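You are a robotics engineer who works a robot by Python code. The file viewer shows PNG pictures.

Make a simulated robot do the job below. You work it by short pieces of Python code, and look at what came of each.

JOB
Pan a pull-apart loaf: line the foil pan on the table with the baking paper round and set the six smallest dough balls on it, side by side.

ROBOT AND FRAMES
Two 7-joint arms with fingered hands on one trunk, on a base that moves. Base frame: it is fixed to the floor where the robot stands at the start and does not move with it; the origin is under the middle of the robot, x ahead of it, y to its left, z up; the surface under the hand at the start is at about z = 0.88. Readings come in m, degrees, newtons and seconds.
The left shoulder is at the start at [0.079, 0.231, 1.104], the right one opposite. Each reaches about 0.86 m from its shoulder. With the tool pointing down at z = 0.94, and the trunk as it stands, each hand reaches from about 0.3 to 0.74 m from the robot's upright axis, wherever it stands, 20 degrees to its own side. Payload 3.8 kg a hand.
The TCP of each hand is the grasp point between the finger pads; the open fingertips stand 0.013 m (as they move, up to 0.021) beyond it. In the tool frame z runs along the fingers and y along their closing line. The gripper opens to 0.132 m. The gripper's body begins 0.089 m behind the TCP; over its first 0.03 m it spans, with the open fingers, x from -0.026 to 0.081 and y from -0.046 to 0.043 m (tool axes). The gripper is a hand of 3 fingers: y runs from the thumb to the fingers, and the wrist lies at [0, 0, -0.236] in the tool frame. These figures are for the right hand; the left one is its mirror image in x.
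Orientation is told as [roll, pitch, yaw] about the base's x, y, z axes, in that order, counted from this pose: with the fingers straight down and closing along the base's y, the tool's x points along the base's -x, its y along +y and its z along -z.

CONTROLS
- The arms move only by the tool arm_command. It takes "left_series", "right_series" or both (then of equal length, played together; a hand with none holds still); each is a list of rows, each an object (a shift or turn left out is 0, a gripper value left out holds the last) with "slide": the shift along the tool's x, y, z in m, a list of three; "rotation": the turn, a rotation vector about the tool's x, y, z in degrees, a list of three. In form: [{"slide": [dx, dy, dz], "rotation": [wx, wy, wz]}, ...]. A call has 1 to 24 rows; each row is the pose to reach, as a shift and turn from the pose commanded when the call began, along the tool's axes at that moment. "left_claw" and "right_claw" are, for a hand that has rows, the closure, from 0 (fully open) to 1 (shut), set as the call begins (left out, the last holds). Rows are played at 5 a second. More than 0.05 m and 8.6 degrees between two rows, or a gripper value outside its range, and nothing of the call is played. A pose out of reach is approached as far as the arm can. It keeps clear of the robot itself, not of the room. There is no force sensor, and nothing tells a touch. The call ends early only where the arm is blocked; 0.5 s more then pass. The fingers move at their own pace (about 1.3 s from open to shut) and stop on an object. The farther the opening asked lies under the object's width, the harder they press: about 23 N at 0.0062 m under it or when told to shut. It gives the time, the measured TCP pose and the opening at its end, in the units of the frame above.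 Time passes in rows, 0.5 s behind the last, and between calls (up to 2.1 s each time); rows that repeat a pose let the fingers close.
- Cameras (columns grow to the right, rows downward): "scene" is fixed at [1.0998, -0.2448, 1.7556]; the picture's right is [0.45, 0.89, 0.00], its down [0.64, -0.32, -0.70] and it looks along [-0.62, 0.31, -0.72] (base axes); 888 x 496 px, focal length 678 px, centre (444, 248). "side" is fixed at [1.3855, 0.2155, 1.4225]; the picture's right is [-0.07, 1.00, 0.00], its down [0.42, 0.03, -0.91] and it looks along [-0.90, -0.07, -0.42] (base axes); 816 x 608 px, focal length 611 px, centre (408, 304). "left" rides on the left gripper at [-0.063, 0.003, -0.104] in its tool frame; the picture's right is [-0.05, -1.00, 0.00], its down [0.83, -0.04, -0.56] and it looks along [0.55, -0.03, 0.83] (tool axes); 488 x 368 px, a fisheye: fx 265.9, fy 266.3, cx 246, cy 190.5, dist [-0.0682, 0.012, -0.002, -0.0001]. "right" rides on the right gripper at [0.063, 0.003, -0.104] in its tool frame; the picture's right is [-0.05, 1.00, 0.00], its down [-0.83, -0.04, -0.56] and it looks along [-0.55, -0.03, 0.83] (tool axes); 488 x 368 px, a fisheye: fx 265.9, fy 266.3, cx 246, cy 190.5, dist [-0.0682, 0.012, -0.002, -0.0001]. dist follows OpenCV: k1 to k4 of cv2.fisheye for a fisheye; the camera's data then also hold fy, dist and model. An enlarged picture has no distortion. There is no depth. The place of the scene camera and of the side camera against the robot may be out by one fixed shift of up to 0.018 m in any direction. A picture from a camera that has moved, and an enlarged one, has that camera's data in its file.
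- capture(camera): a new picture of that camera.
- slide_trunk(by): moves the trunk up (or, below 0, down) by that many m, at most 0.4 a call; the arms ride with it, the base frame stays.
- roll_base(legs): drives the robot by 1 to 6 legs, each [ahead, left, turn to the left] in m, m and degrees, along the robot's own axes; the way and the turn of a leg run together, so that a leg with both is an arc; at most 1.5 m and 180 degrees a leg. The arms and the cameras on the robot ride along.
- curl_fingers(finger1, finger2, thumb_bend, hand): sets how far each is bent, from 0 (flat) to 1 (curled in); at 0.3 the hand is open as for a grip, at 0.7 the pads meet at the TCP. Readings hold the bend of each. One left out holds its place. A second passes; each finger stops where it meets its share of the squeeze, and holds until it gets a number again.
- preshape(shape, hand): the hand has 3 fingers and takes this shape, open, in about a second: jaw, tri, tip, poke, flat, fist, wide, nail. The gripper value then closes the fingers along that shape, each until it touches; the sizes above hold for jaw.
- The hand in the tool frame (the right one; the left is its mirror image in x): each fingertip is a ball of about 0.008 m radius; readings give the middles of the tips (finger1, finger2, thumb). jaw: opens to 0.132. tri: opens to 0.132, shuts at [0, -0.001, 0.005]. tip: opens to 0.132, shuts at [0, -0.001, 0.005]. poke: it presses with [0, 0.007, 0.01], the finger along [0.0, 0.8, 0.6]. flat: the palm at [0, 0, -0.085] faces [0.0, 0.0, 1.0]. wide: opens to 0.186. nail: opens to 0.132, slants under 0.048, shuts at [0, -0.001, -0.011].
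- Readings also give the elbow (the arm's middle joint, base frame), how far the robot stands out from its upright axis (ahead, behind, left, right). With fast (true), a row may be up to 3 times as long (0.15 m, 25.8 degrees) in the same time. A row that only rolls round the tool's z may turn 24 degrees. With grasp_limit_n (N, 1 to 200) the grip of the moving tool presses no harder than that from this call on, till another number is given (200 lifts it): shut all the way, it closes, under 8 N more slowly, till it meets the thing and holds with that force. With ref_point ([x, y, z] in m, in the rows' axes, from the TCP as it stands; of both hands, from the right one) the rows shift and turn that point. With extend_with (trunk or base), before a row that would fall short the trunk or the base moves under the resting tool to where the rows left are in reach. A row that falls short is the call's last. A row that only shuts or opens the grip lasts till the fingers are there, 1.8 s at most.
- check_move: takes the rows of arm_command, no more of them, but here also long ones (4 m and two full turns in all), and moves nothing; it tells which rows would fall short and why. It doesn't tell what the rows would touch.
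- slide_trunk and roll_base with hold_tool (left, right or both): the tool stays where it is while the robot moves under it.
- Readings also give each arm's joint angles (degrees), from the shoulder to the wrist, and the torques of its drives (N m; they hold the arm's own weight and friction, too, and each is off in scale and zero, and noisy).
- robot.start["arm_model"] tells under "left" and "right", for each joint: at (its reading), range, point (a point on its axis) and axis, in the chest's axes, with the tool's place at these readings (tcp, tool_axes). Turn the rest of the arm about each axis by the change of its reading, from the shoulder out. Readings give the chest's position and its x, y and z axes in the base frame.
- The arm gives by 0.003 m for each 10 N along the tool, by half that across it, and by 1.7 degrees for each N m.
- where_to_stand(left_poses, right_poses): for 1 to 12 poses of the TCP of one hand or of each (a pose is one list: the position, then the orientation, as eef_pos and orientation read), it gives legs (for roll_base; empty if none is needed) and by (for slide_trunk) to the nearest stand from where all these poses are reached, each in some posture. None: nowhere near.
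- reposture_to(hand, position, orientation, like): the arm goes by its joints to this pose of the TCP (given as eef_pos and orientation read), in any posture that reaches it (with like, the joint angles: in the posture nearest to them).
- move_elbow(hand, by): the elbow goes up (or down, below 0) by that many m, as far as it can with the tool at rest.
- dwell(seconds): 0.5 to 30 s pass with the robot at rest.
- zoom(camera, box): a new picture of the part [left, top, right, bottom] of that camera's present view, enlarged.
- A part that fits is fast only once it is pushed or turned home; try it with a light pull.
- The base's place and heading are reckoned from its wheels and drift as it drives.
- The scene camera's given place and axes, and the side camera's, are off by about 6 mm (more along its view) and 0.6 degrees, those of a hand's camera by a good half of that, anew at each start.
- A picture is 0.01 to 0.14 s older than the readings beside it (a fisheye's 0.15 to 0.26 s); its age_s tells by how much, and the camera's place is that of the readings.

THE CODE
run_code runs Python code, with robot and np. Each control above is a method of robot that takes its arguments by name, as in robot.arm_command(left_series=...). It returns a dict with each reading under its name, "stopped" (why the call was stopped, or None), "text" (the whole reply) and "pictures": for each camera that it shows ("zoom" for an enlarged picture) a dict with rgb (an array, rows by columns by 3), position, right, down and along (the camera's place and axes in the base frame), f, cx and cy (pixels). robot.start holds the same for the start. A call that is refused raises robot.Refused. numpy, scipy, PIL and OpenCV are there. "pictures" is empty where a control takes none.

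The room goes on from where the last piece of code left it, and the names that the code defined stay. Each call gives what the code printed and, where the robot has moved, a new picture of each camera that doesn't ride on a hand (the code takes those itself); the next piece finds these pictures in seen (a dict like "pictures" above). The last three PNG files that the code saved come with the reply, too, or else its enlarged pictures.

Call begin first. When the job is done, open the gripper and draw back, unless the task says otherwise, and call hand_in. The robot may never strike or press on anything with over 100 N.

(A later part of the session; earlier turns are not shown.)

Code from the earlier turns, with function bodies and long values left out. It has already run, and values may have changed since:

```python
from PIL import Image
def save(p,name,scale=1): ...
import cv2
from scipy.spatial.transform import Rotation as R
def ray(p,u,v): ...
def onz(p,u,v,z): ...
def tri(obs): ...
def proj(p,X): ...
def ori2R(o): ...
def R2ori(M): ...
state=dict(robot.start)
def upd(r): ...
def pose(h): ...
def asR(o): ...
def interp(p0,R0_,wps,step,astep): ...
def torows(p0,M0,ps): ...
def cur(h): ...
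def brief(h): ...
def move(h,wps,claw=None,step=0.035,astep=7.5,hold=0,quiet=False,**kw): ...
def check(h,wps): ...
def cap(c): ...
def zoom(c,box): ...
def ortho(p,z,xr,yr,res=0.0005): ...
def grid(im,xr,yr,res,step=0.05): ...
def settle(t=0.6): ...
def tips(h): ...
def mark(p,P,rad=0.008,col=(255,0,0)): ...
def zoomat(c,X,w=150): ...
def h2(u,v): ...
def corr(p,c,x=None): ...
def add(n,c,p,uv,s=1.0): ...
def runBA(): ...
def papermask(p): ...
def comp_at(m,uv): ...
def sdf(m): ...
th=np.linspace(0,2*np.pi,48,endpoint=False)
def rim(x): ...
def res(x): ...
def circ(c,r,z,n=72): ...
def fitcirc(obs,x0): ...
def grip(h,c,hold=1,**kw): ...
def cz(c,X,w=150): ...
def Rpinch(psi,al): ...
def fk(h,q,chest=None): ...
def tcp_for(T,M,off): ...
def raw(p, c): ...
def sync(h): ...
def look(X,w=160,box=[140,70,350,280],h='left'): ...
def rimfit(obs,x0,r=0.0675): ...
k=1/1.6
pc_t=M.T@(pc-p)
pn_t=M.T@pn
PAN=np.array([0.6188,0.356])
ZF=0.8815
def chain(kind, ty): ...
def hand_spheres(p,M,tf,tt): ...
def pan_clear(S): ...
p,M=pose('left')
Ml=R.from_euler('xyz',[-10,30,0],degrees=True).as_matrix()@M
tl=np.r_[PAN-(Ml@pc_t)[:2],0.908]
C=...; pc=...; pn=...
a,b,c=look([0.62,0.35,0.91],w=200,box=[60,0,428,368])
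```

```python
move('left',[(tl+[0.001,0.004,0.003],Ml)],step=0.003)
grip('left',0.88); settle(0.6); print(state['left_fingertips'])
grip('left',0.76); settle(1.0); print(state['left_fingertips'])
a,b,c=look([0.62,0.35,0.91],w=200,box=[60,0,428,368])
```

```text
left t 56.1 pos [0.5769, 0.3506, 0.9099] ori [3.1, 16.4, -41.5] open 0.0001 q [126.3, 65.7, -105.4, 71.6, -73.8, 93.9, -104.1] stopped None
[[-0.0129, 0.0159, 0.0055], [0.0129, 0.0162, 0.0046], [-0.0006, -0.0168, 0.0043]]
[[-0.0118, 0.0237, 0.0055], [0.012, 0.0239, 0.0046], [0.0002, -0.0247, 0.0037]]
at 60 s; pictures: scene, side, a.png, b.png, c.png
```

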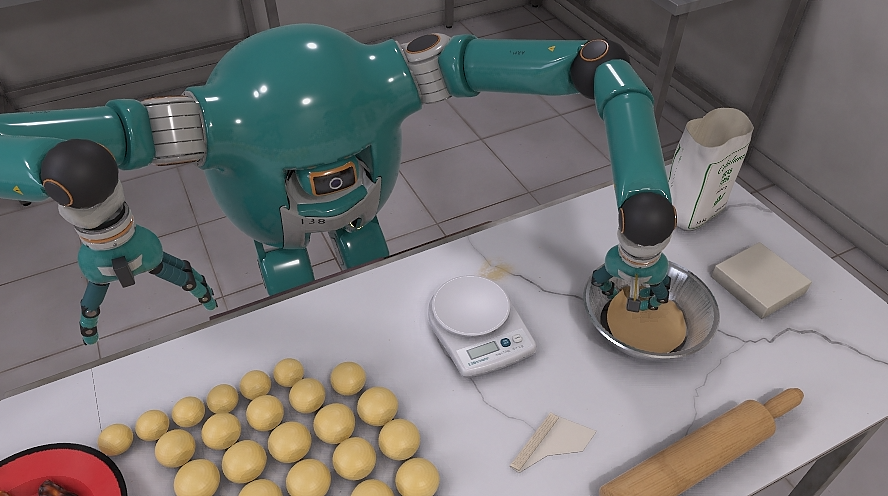

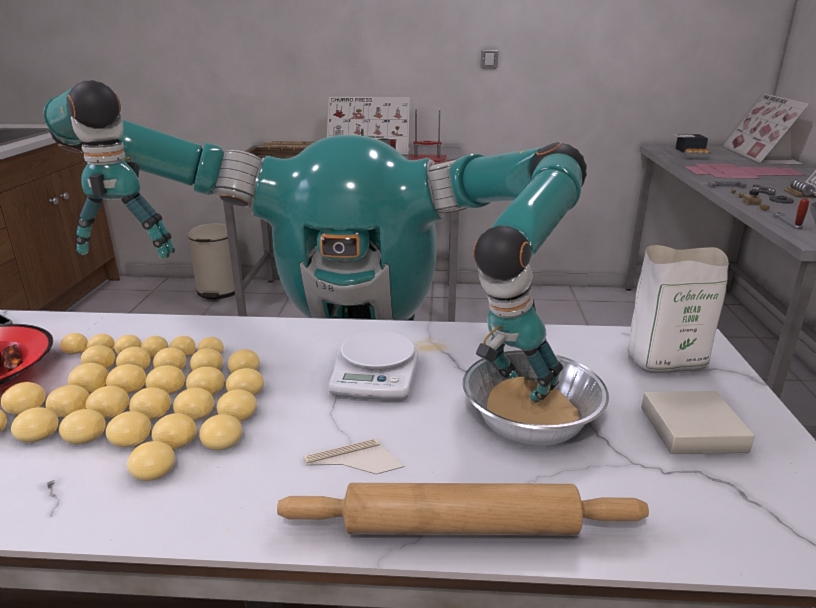

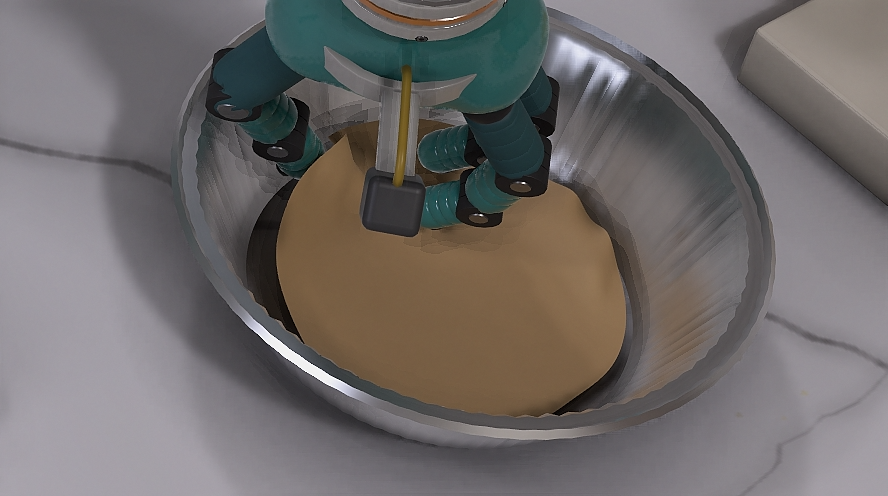

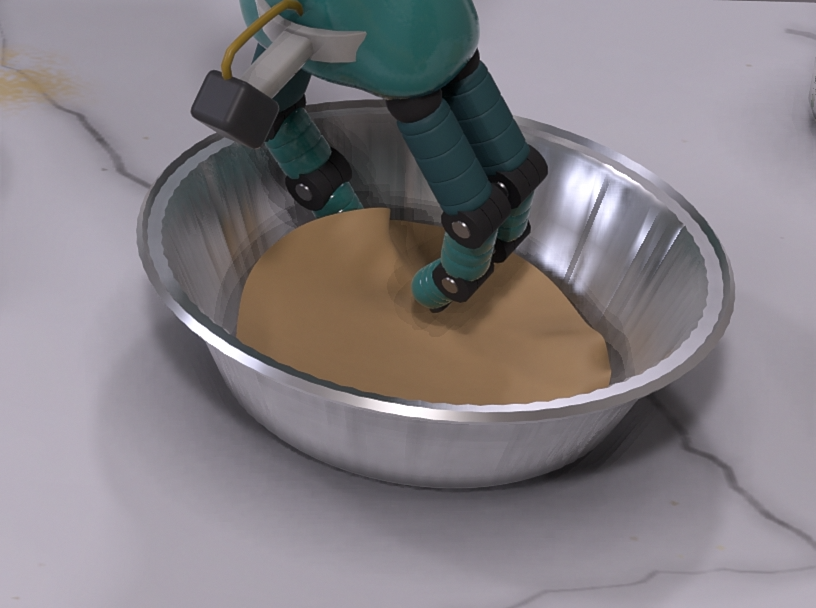

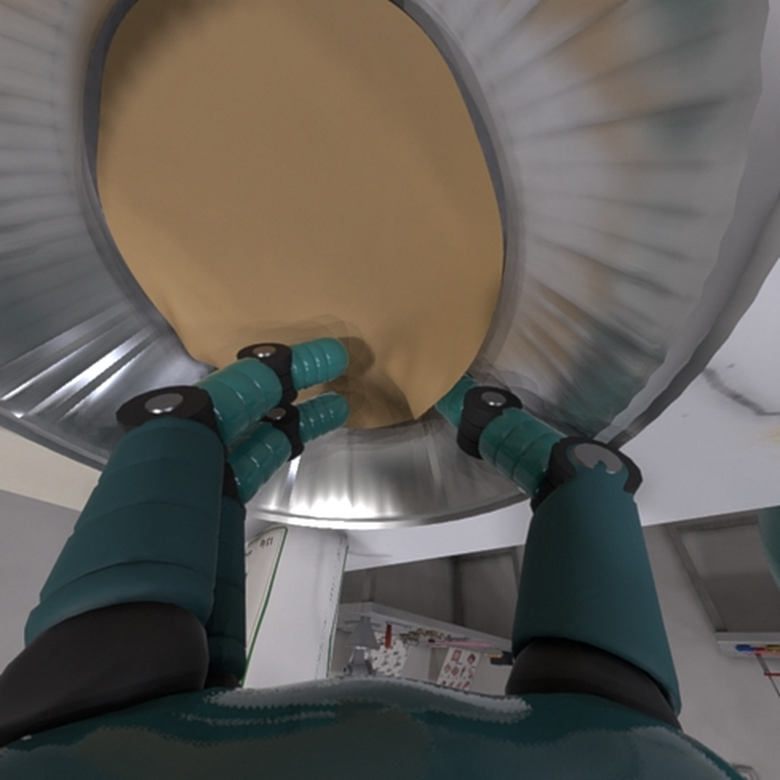

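```python
p,M=cur('left')
print(tips('left'))
for d in [[0,0,0],[-0.004,0,0.004],[-0.008,0.0,0.008],[-0.008,0.002,0.006],[-0.011,0.002,0.012]]:
    print(d,round(pan_clear(hand_spheres(p+d,M,0.024,0.0247)),4))
move('left',[(p+[-0.008,0.001,0.008],M)],step=0.003); settle(1.0)
a,b,c=look([0.62,0.35,0.91],w=200,box=[60,0,428,368])
```

```text
[[0.6004 0.3619 0.9026]
 [0.5836 0.377  0.9102]
 [0.5595 0.3334 0.9052]]
[0, 0, 0] 0.0044
[-0.004, 0, 0.004] 0.0037
[-0.008, 0.0, 0.008] 0.0022
[-0.008, 0.002, 0.006] 0.0019
[-0.011, 0.002, 0.012] 0.0021
left t 60.8 pos [0.5667, 0.3515, 0.9186] ori [3.1, 16.4, -41.5] open 0.0326 q [127.3, 67.5, -105.3, 74.4, -73.9, 94.5, -103.1] stopped None
at 62 s; pictures: scene, side, a.png, b.png, c.png
```

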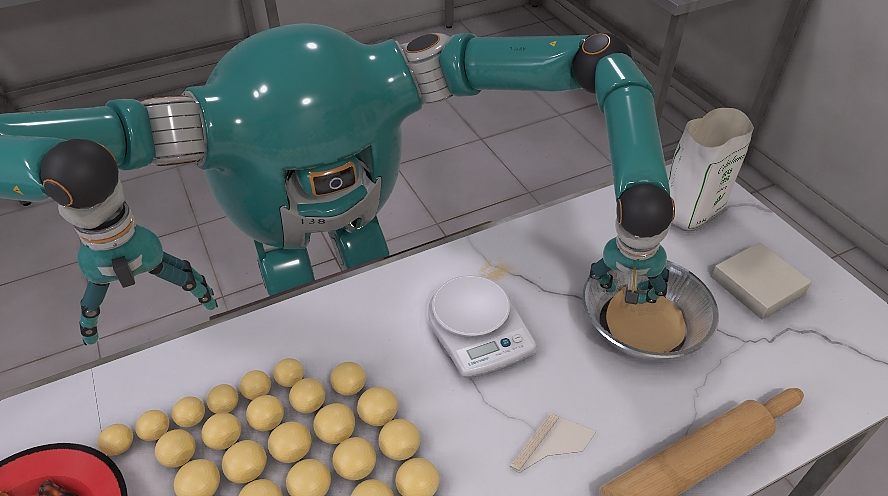

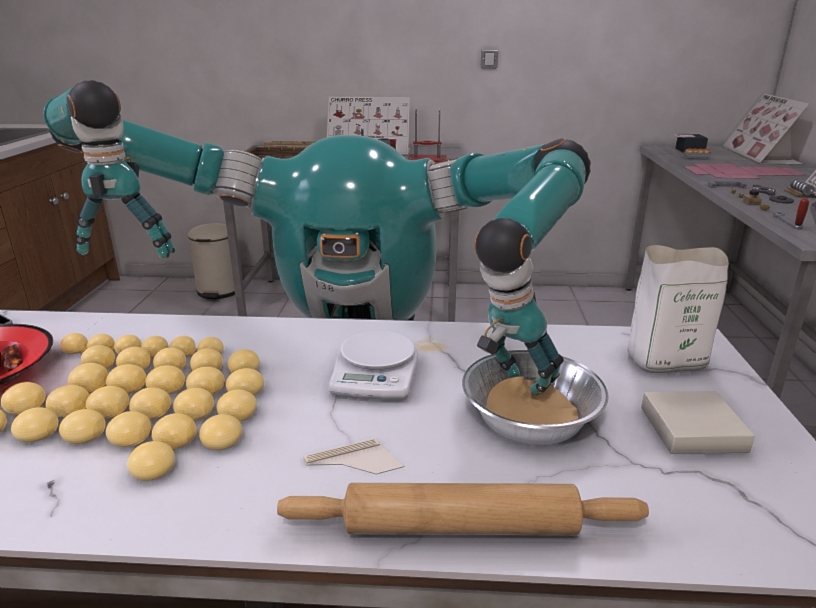

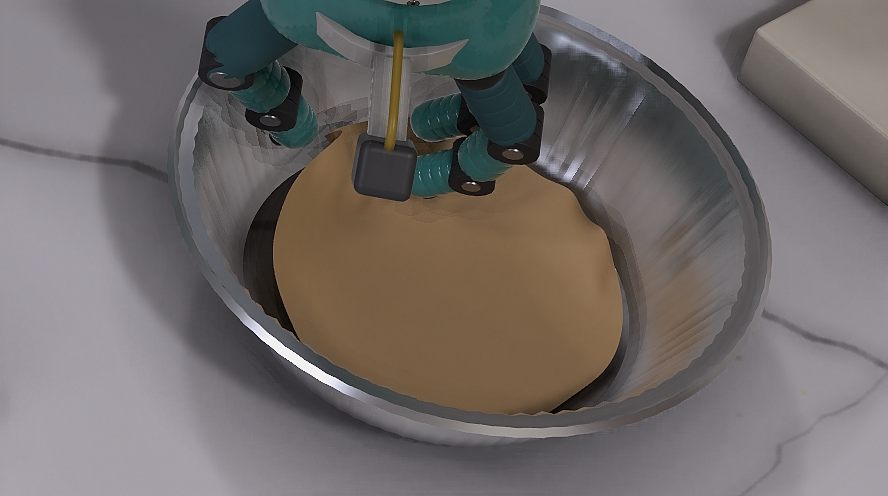

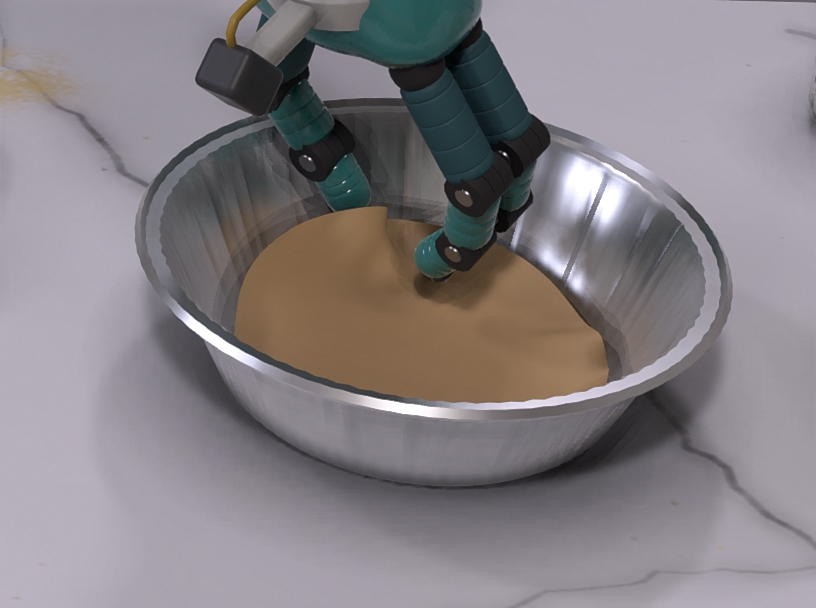

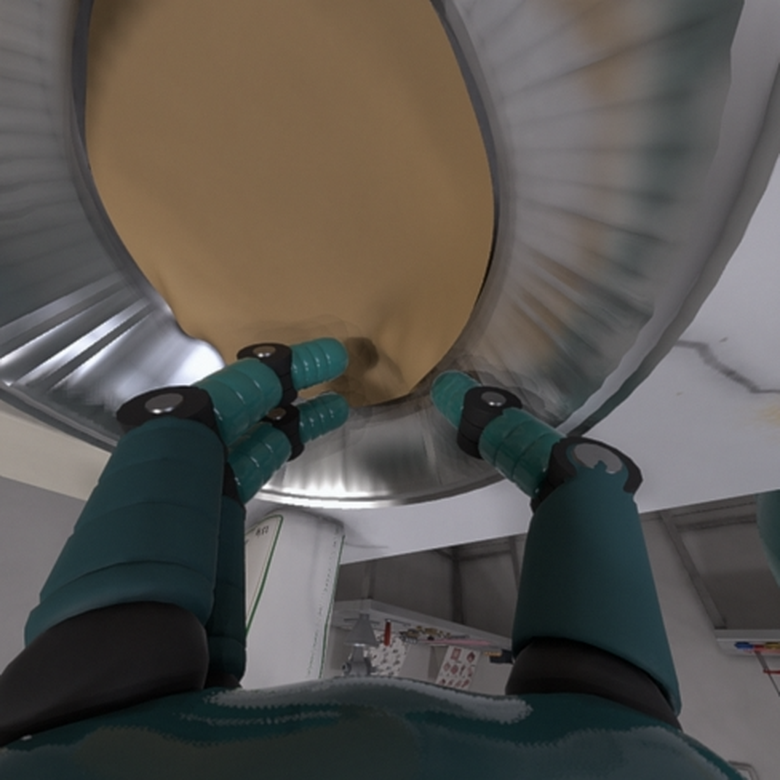

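```python
p,M=cur('left')
move('left',[(p+[0.004,0.002,0.02],M),(p+[0.01,0.004,0.08],M)],step=0.012)
move('left',[([0.625,0.36,1.02],[0,-33,0])],claw=0.0,step=0.02,astep=6); settle(1.0)
a,b,c=look([0.62,0.35,0.91],w=200,box=[116,60,376,320])
```

```text
left t 63.8 pos [0.5754, 0.3547, 0.998] ori [3.1, 16.4, -41.5] open 0.0326 q [134.3, 65.7, -104.8, 65.7, -72.2, 103.6, -108.8] stopped None
left t 66.5 pos [0.6248, 0.3605, 1.019] ori [0.1, -33.0, -0.2] open 0.1319 q [136.5, 91.6, -101.7, 99.3, -89.4, 62.6, -52.1] stopped None
at 67 s; pictures: scene, side, a.png, b.png, c.png
```

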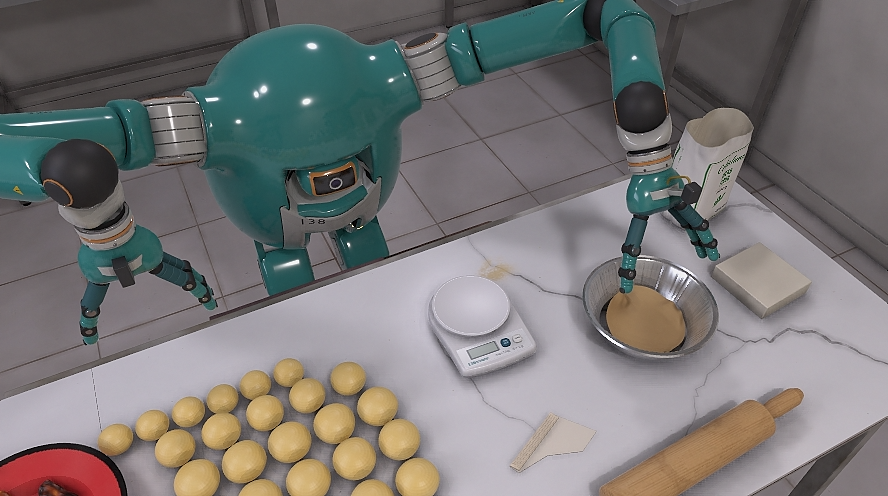

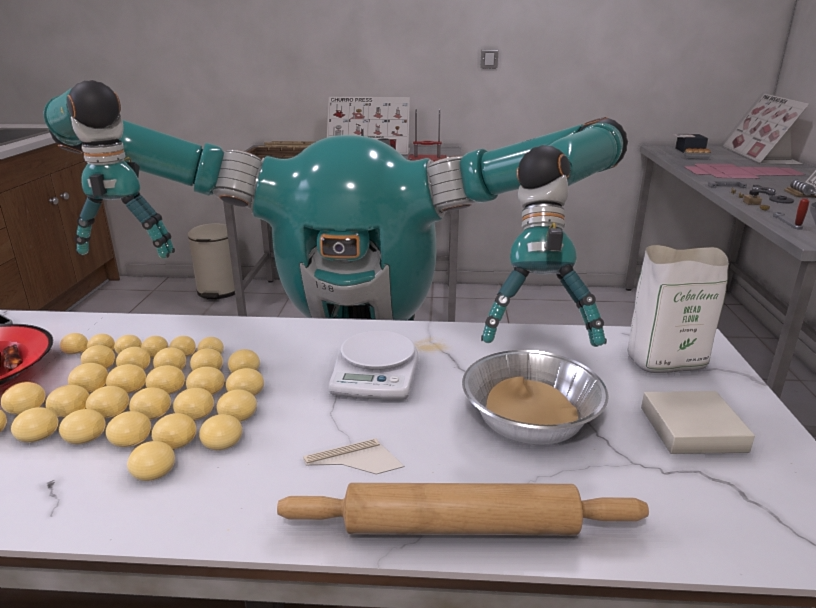

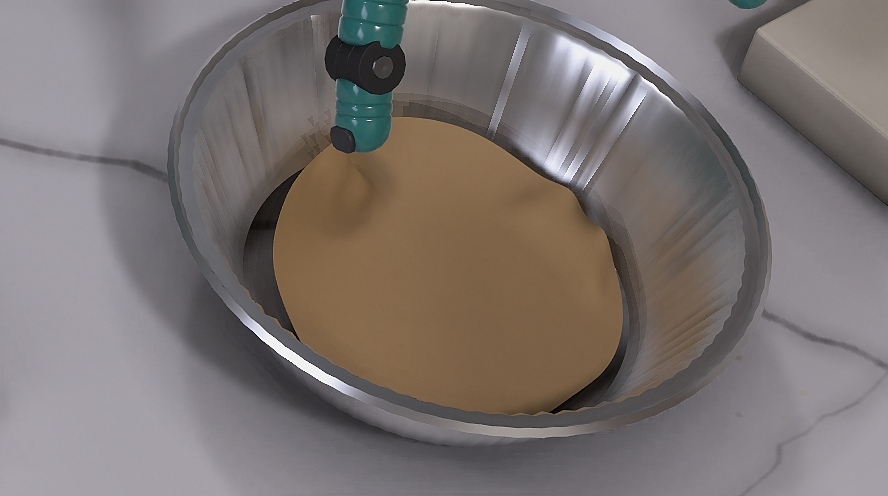

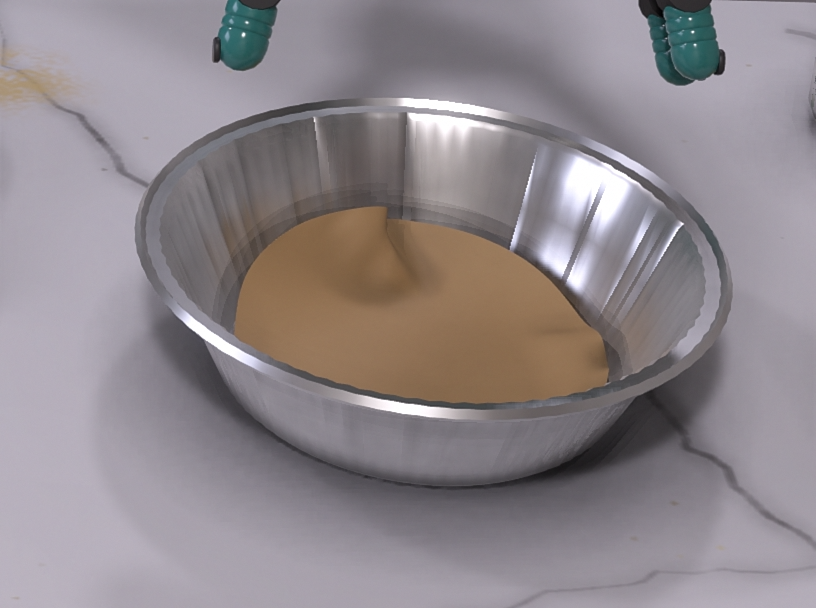

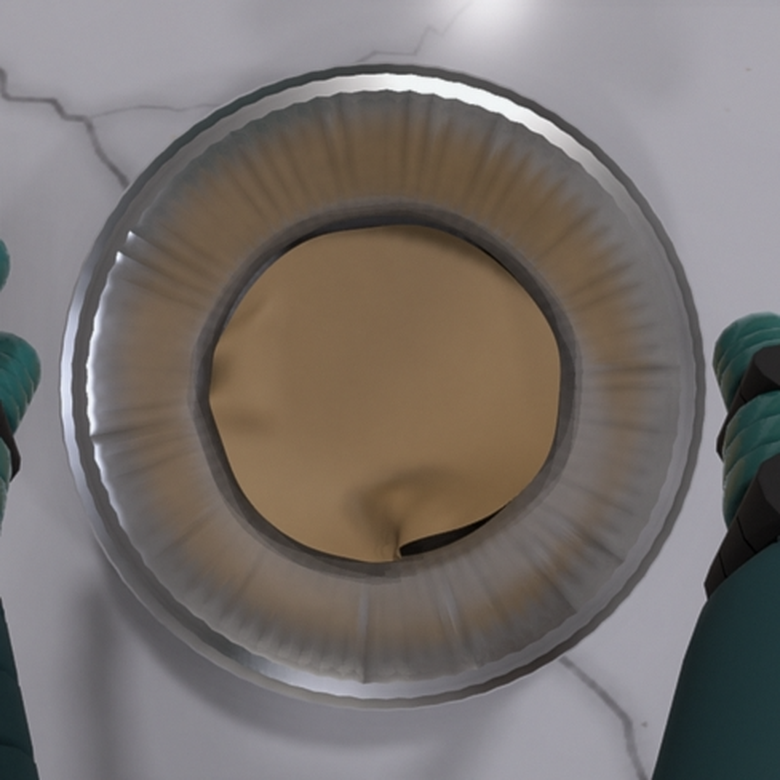

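```python
print('crease tip',tri([(b,386,208),(c,401*k,546*k)]))
print('bump',tri([(b,385,262),(c,403*k,492*k),(a,350,185)]))
print('wave',tri([(b,598,333),(c,210*k,398*k),(a,603,227)]))
rimx=fitcirc([(a,[(168,160),(771,250),(560,437),(300,385),(690,100)]),(b,[(136,232),(400,98),(731,285),(460,420),(250,365),(620,157)]),(c,[(u*k,v*k) for u,v in [(61,390),(385,65),(706,385),(385,709),(155,160),(612,158),(160,618),(612,616)]])],[0.62,0.356,0.1,0.94])
xr=(0.53,0.71);yr=(0.265,0.445)
Image.fromarray(grid(ortho(c,0.883,xr,yr,0.0002),xr,yr,0.0002,0.02)).save('a.png')
```

```text
crease tip (array([0.5609, 0.3478, 0.9135]), [0.0002, 0.0002])
bump (array([0.5756, 0.3464, 0.8987]), [0.0005, 0.0023, 0.0024])
wave (array([0.6156, 0.4219, 0.8923]), [0.0052, 0.0063, 0.0102])
[0.6164 0.3551 0.1039 0.933 ] [0.7 0.2 0.2 4.5 1.9 1.1 1.2 0.5 1.  1.7 0.3 1.3 0.2 0.8 0.1 0.9 0.1 0.6 0.2]
at 67 s; pictures: a.png
```

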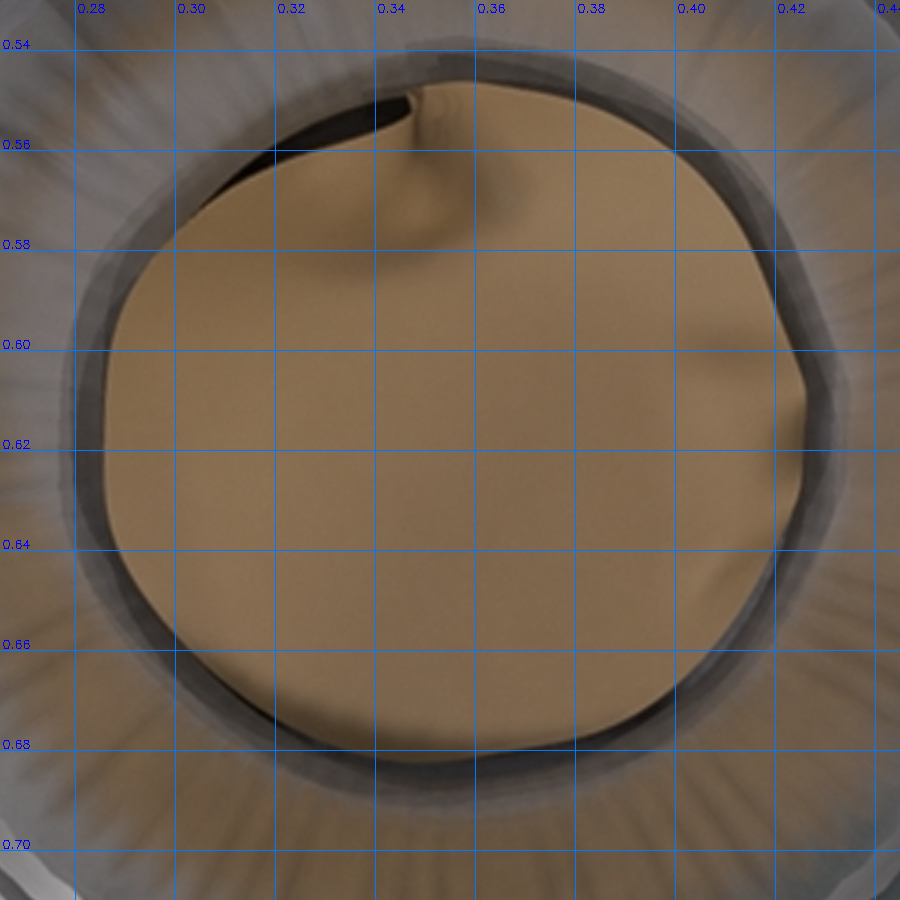

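```python
PAN=np.array([0.6165,0.3552])
Mv=ori2R([0,0,0])
print(pan_clear(hand_spheres(np.array([0.584,0.346,0.899]),Mv,0.008,0.008)))
move('left',[([0.586,0.346,0.98],Mv)],claw=0.99,step=0.02,astep=6); settle(0.8); sync('left')
print(state['left_fingertips'])
move('left',[([0.586,0.346,0.93],Mv)],step=0.01)
move('left',[([0.586,0.346,0.905],Mv)],step=0.004); settle(0.8); print(tips('left'))
a,b,c=look([0.62,0.35,0.91],w=200,box=[60,0,428,368])
```

```text
0.004000000000000123
left t 69.1 pos [0.5849, 0.3455, 0.9786] ori [0.2, -0.1, 0.1] open 0.0974 q [132.3, 75.9, -101.6, 75.9, -68.1, 89.0, -65.4] stopped None
[[-0.0122, 0.0418, 0.0052], [0.0114, 0.0431, 0.0056], [0.0003, -0.0502, 0.0041]]
left t 71.4 pos [0.5859, 0.3459, 0.9287] ori [0.2, -0.2, 0.1] open 0.033 q [128.6, 75.7, -103.9, 78.6, -68.8, 82.3, -64.3] stopped None
left t 73.3 pos [0.5868, 0.3459, 0.9045] ori [0.2, -0.2, 0.1] open 0.0001 q [125.9, 75.5, -104.0, 79.5, -69.7, 79.3, -63.9] stopped None
[[0.5987 0.3467 0.8993]
 [0.5752 0.3467 0.9014]
 [0.5872 0.3394 0.9016]]
at 74 s; pictures: scene, side, a.png, b.png, c.png
```

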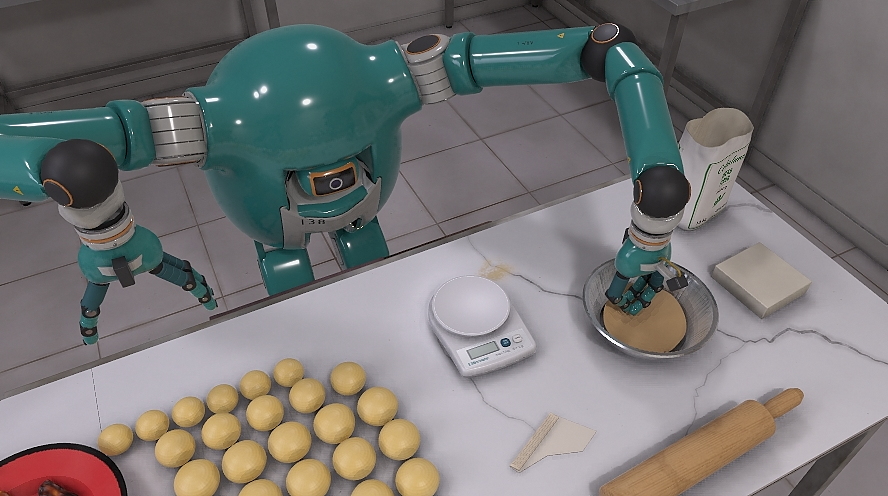

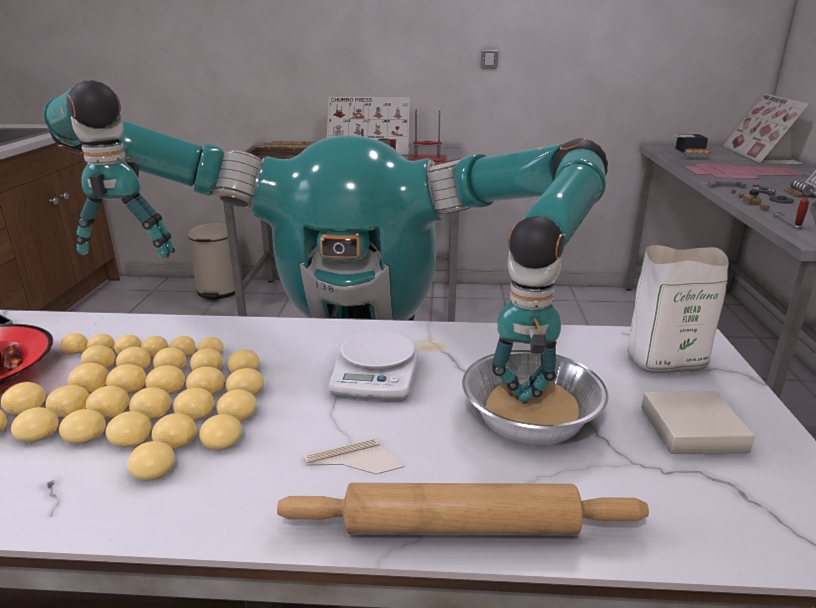

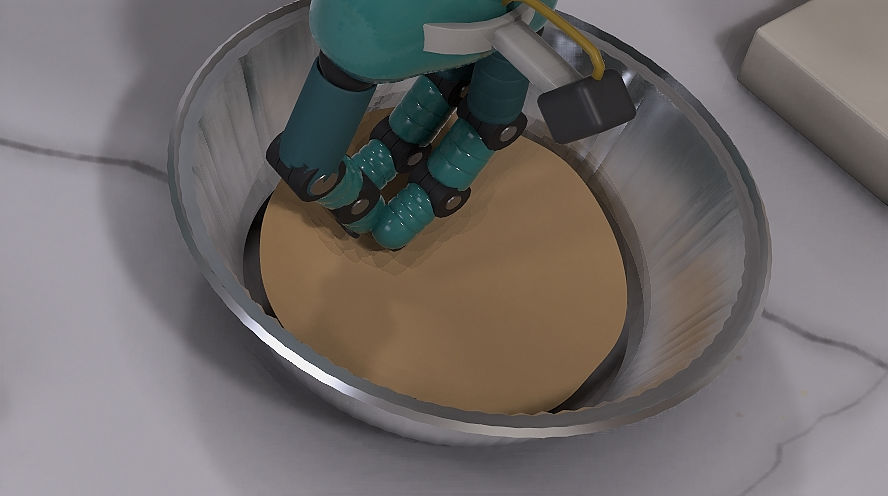

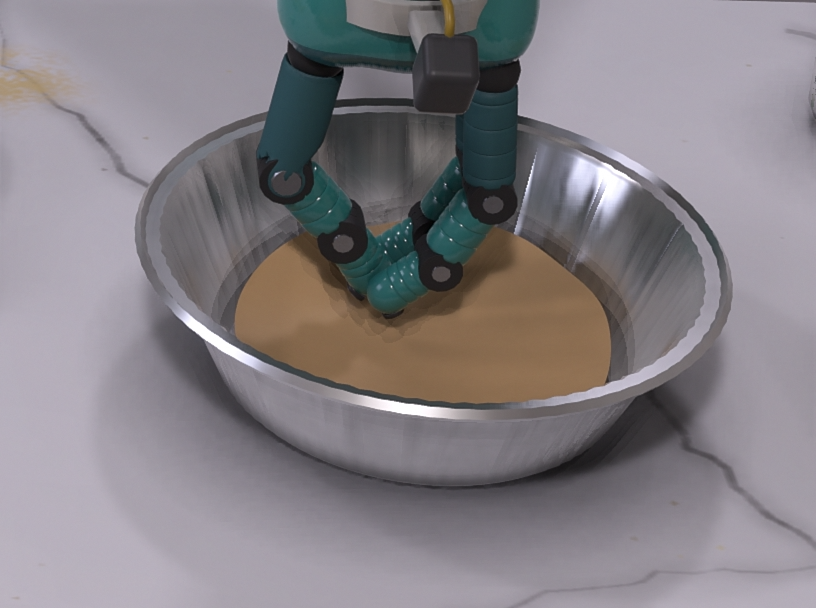

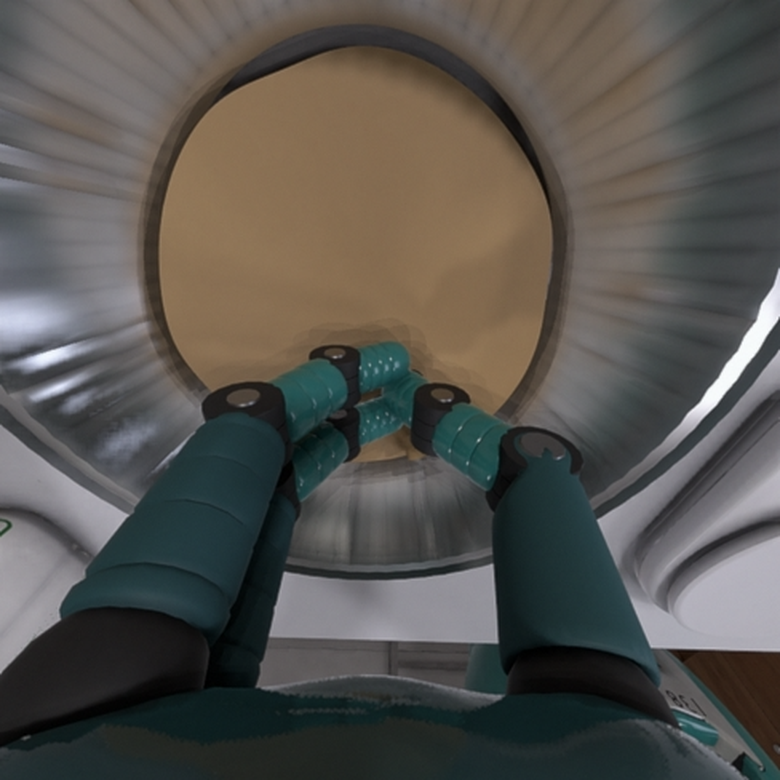

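```python
move('left',[([0.586,0.346,0.9005],Mv)],step=0.002); settle(0.8); print(tips('left'),state['left_joint torques'])
move('left',[([0.586,0.346,0.935],Mv)],step=0.006); settle(0.8); print(state['left_joint torques'])
a,b,c=look([0.62,0.35,0.91],w=200,box=[60,0,428,368])
```

```text
left t 77.1 pos [0.5861, 0.3448, 0.9006] ori [0.2, -0.2, 0.1] open 0.0001 q [125.4, 75.4, -104.0, 79.6, -69.9, 78.8, -63.8] stopped None
[[0.598  0.3456 0.8953]
 [0.5745 0.3456 0.8974]
 [0.5865 0.3383 0.8976]] [13.87, 1.94, 5.18, -2.63, 0.05, 0.03, 0.04]
left t 79.4 pos [0.5862, 0.3452, 0.9339] ori [0.1, -0.3, 0.1] open 0.0001 q [130.4, 75.8, -105.2, 78.5, -68.1, 82.6, -64.6] stopped None
[13.42, 0.46, 5.13, -2.67, 0.04, 0.02, 0.03]
at 80 s; pictures: scene, side, a.png, b.png, c.png
```

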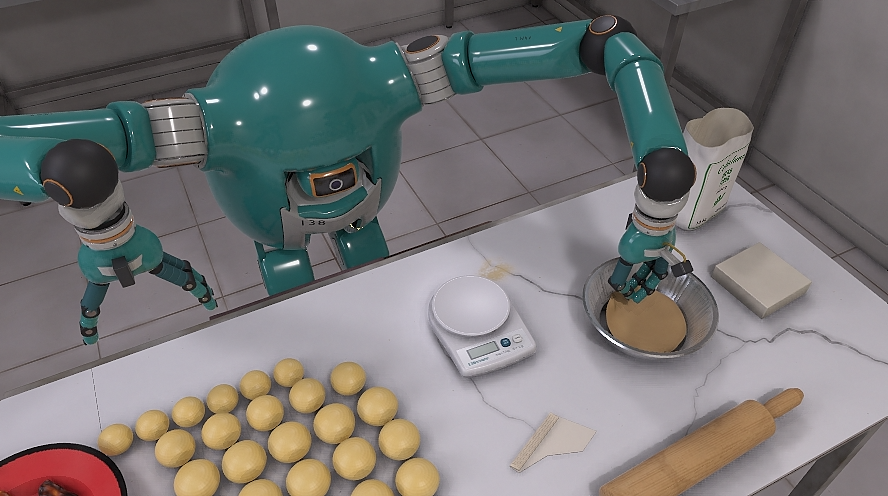

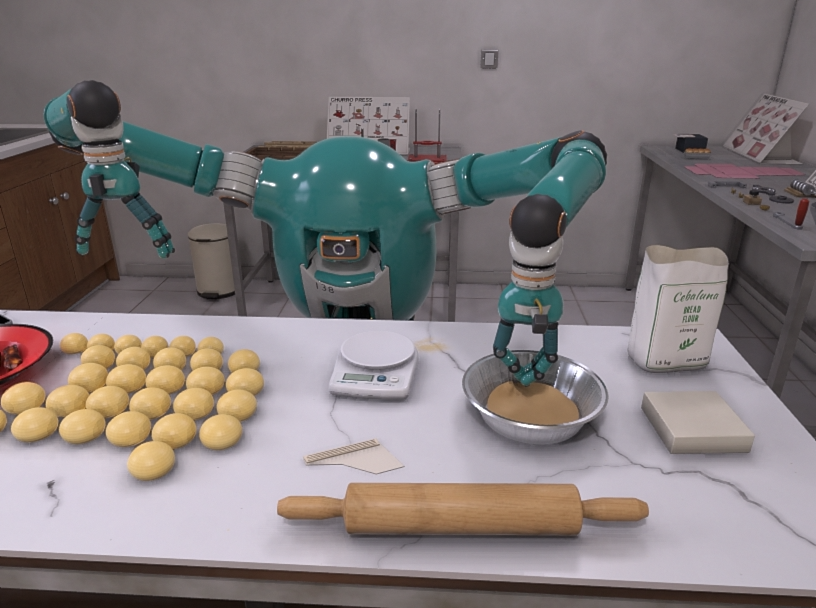

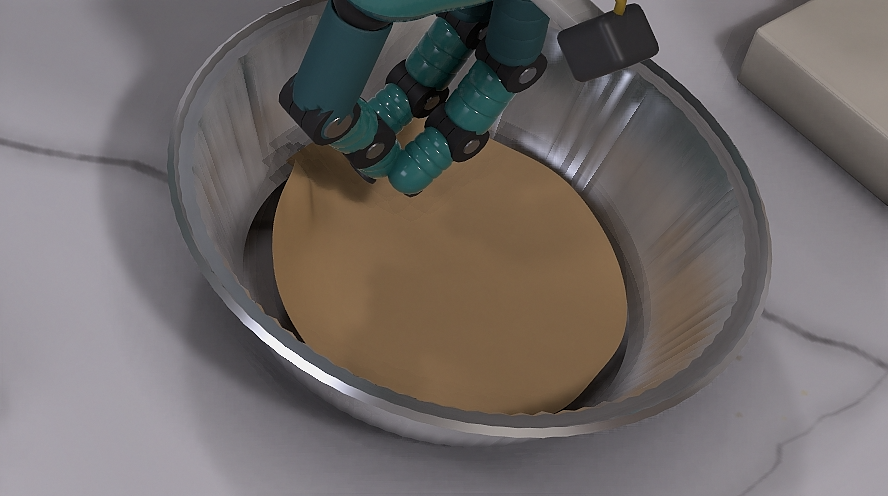

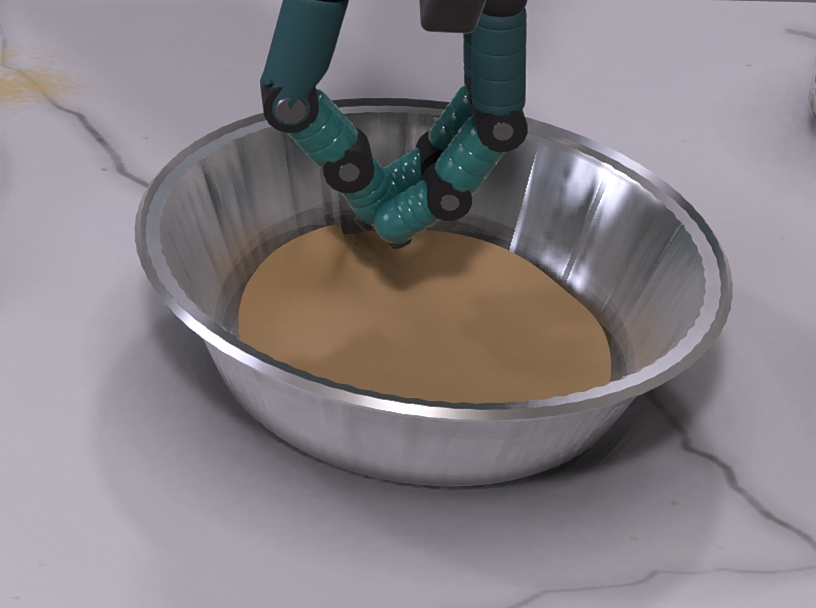

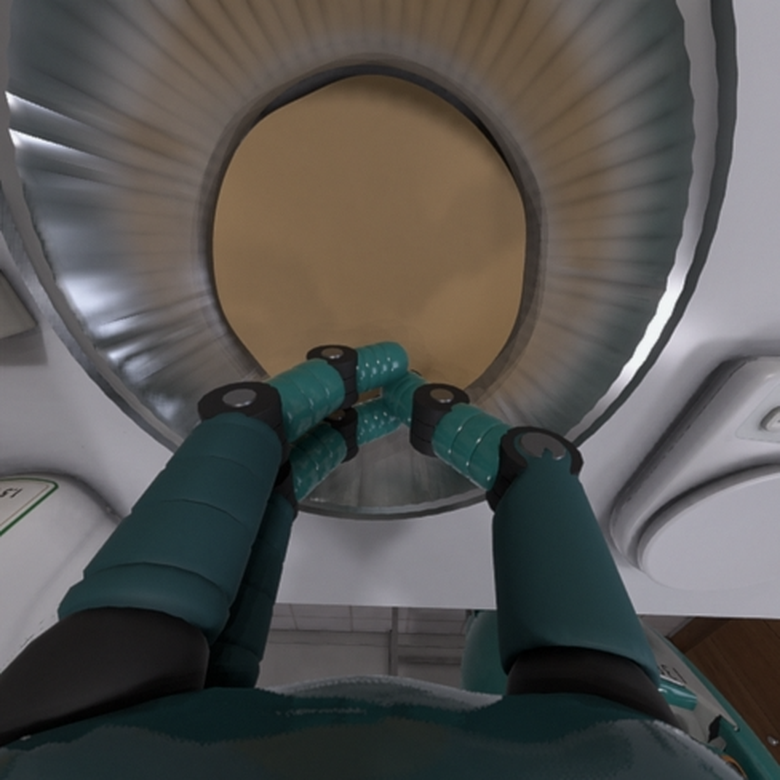

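```python
move('left',[([0.586,0.346,0.98],Mv)],step=0.02)
move('left',[([0.625,0.36,1.04],[0,-33,0])],claw=0.0,step=0.02,astep=6,grasp_limit_n=200); settle(1.0)
a,b,c=look([0.62,0.35,0.90],w=150,box=[136,80,356,300])
```

```text
left t 81.3 pos [0.5863, 0.344, 0.9797] ori [0.1, -0.2, 0.0] open 0.0001 q [133.9, 75.5, -103.1, 75.5, -67.3, 88.7, -65.6] stopped None
left t 83.0 pos [0.626, 0.3591, 1.0393] ori [-0.4, -33.1, 0.1] open 0.1316 q [138.7, 91.2, -100.9, 97.2, -87.3, 65.1, -53.7] stopped None
at 84 s; pictures: scene, side, a.png, b.png, c.png
```

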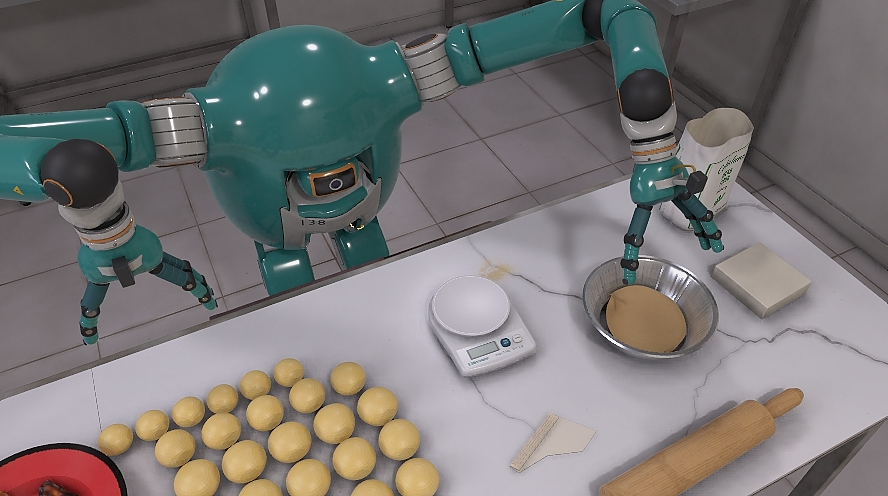

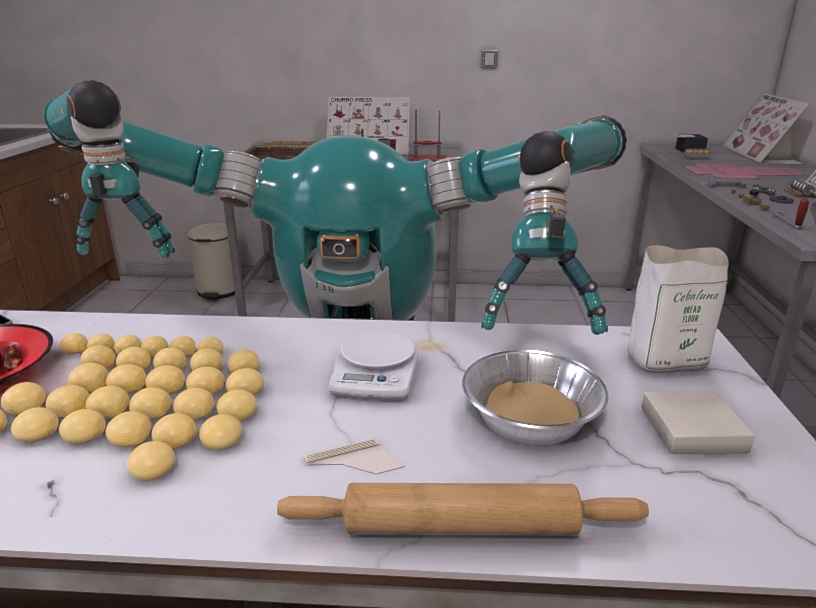

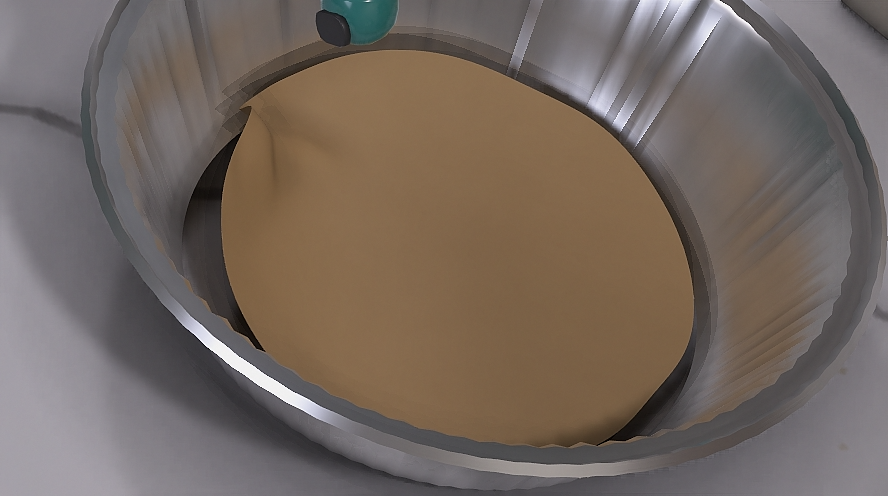

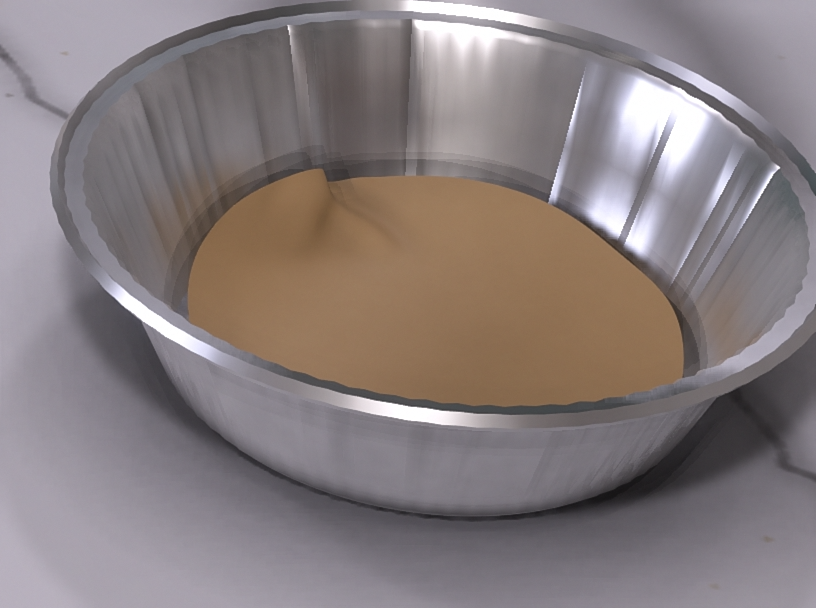

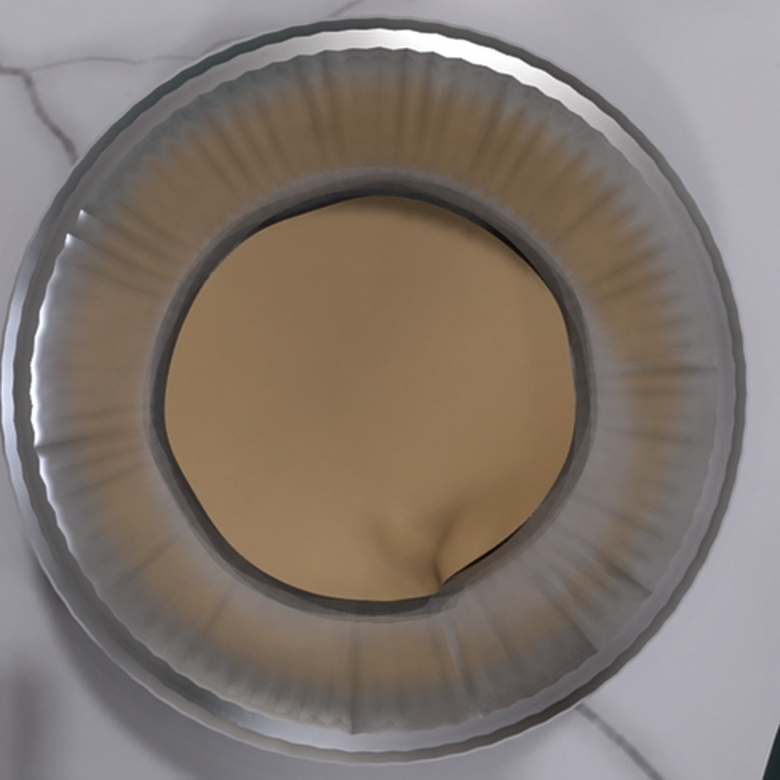

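```python
print('crease tip',tri([(b,323,169),(c,443*k,584*k),(a,246,106)]))
def rimrec(views,c0,z0):
    sd=[sdf(comp_at(papermask2(v),proj(v,[c0[0],c0[1],z0])[0])) for v in views]
    def rim(x): return np.stack([c0[0]+x[:48]*np.cos(th),c0[1]+x[:48]*np.sin(th),x[48:]],1)
    return sd,rim
# heights of the paper's rim: rays of outline points in the side and scene views against the outline seen from above
out=[(380,197),(440,205),(510,245),(560,305),(575,400),(555,480),(500,540),(443,584),(390,599),(300,585),(230,545),(175,460),(165,390),(190,300),(250,235),(320,207)]
zs=np.arange(0.878,0.92,0.004)
imb=np.asarray(b['rgb']).astype(np.uint8).copy(); ima=np.asarray(a['rgb']).astype(np.uint8).copy()
for zz_,col in [(0.882,(255,0,0)),(0.892,(0,255,0)),(0.902,(0,0,255))]:
    Q=np.array([onz(c,u*k,v*k,zz_) for u,v in out])
    for im,v in ((ima,a),(imb,b)):
        for q in proj(v,Q): cv2.circle(im,(int(q[0]),int(q[1])),3,col,-1)
Image.fromarray(ima).save('a.png');Image.fromarray(imb).save('b.png')
```

```text
crease tip (array([0.5553, 0.3316, 0.9015]), [0.0003, 0.0001, 0.0004])
at 84 s; pictures: a.png, b.png
```

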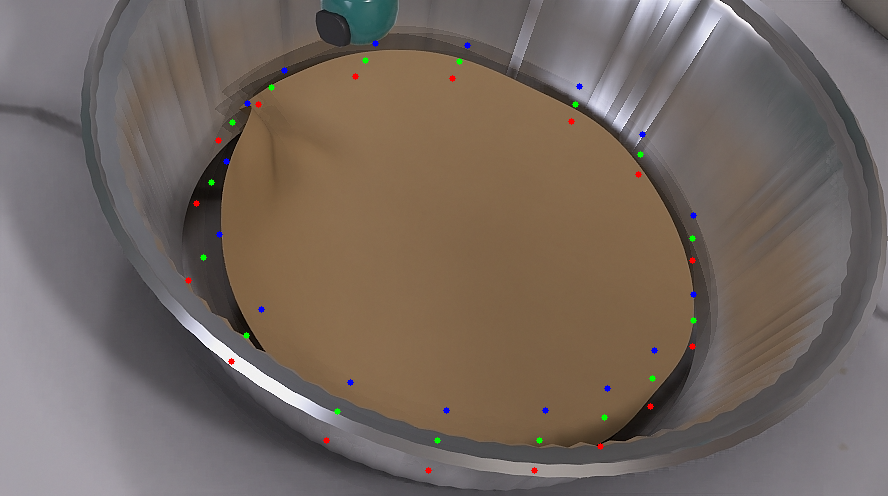

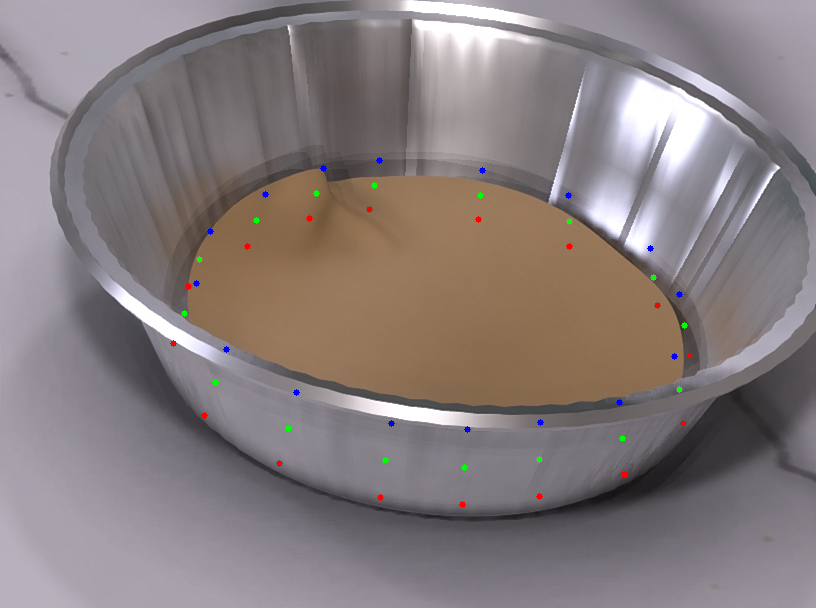

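```python
move('left',[([0.55,0.36,1.08],[0,-15,0])])
za=cz('side',[0.462,-0.40,0.895],110); zb=cz('scene',[0.462,-0.385,0.895],150)
save(za,'a.png'); save(zb,'b.png')
move('right',[([0.44,-0.23,1.0],[0,10,0])]); settle()
zc=corr(zoom('right',[100,40,390,330]),'right'); save(zc,'c.png',2)
```

```text
left t 85.1 pos [0.5495, 0.3599, 1.0802] ori [-0.3, -15.2, 0.1] open 0.1316 q [145.6, 90.0, -99.2, 92.1, -73.7, 89.0, -59.1] stopped None
right t 86.4 pos [0.44, -0.2317, 1.0001] ori [-0.1, 10.1, 0.0] open 0.132 q [143.3, 78.9, -102.2, 106.1, 123.7, -92.7, -38.0] stopped None
at 87 s; pictures: scene, side, a.png, b.png, c.png
```

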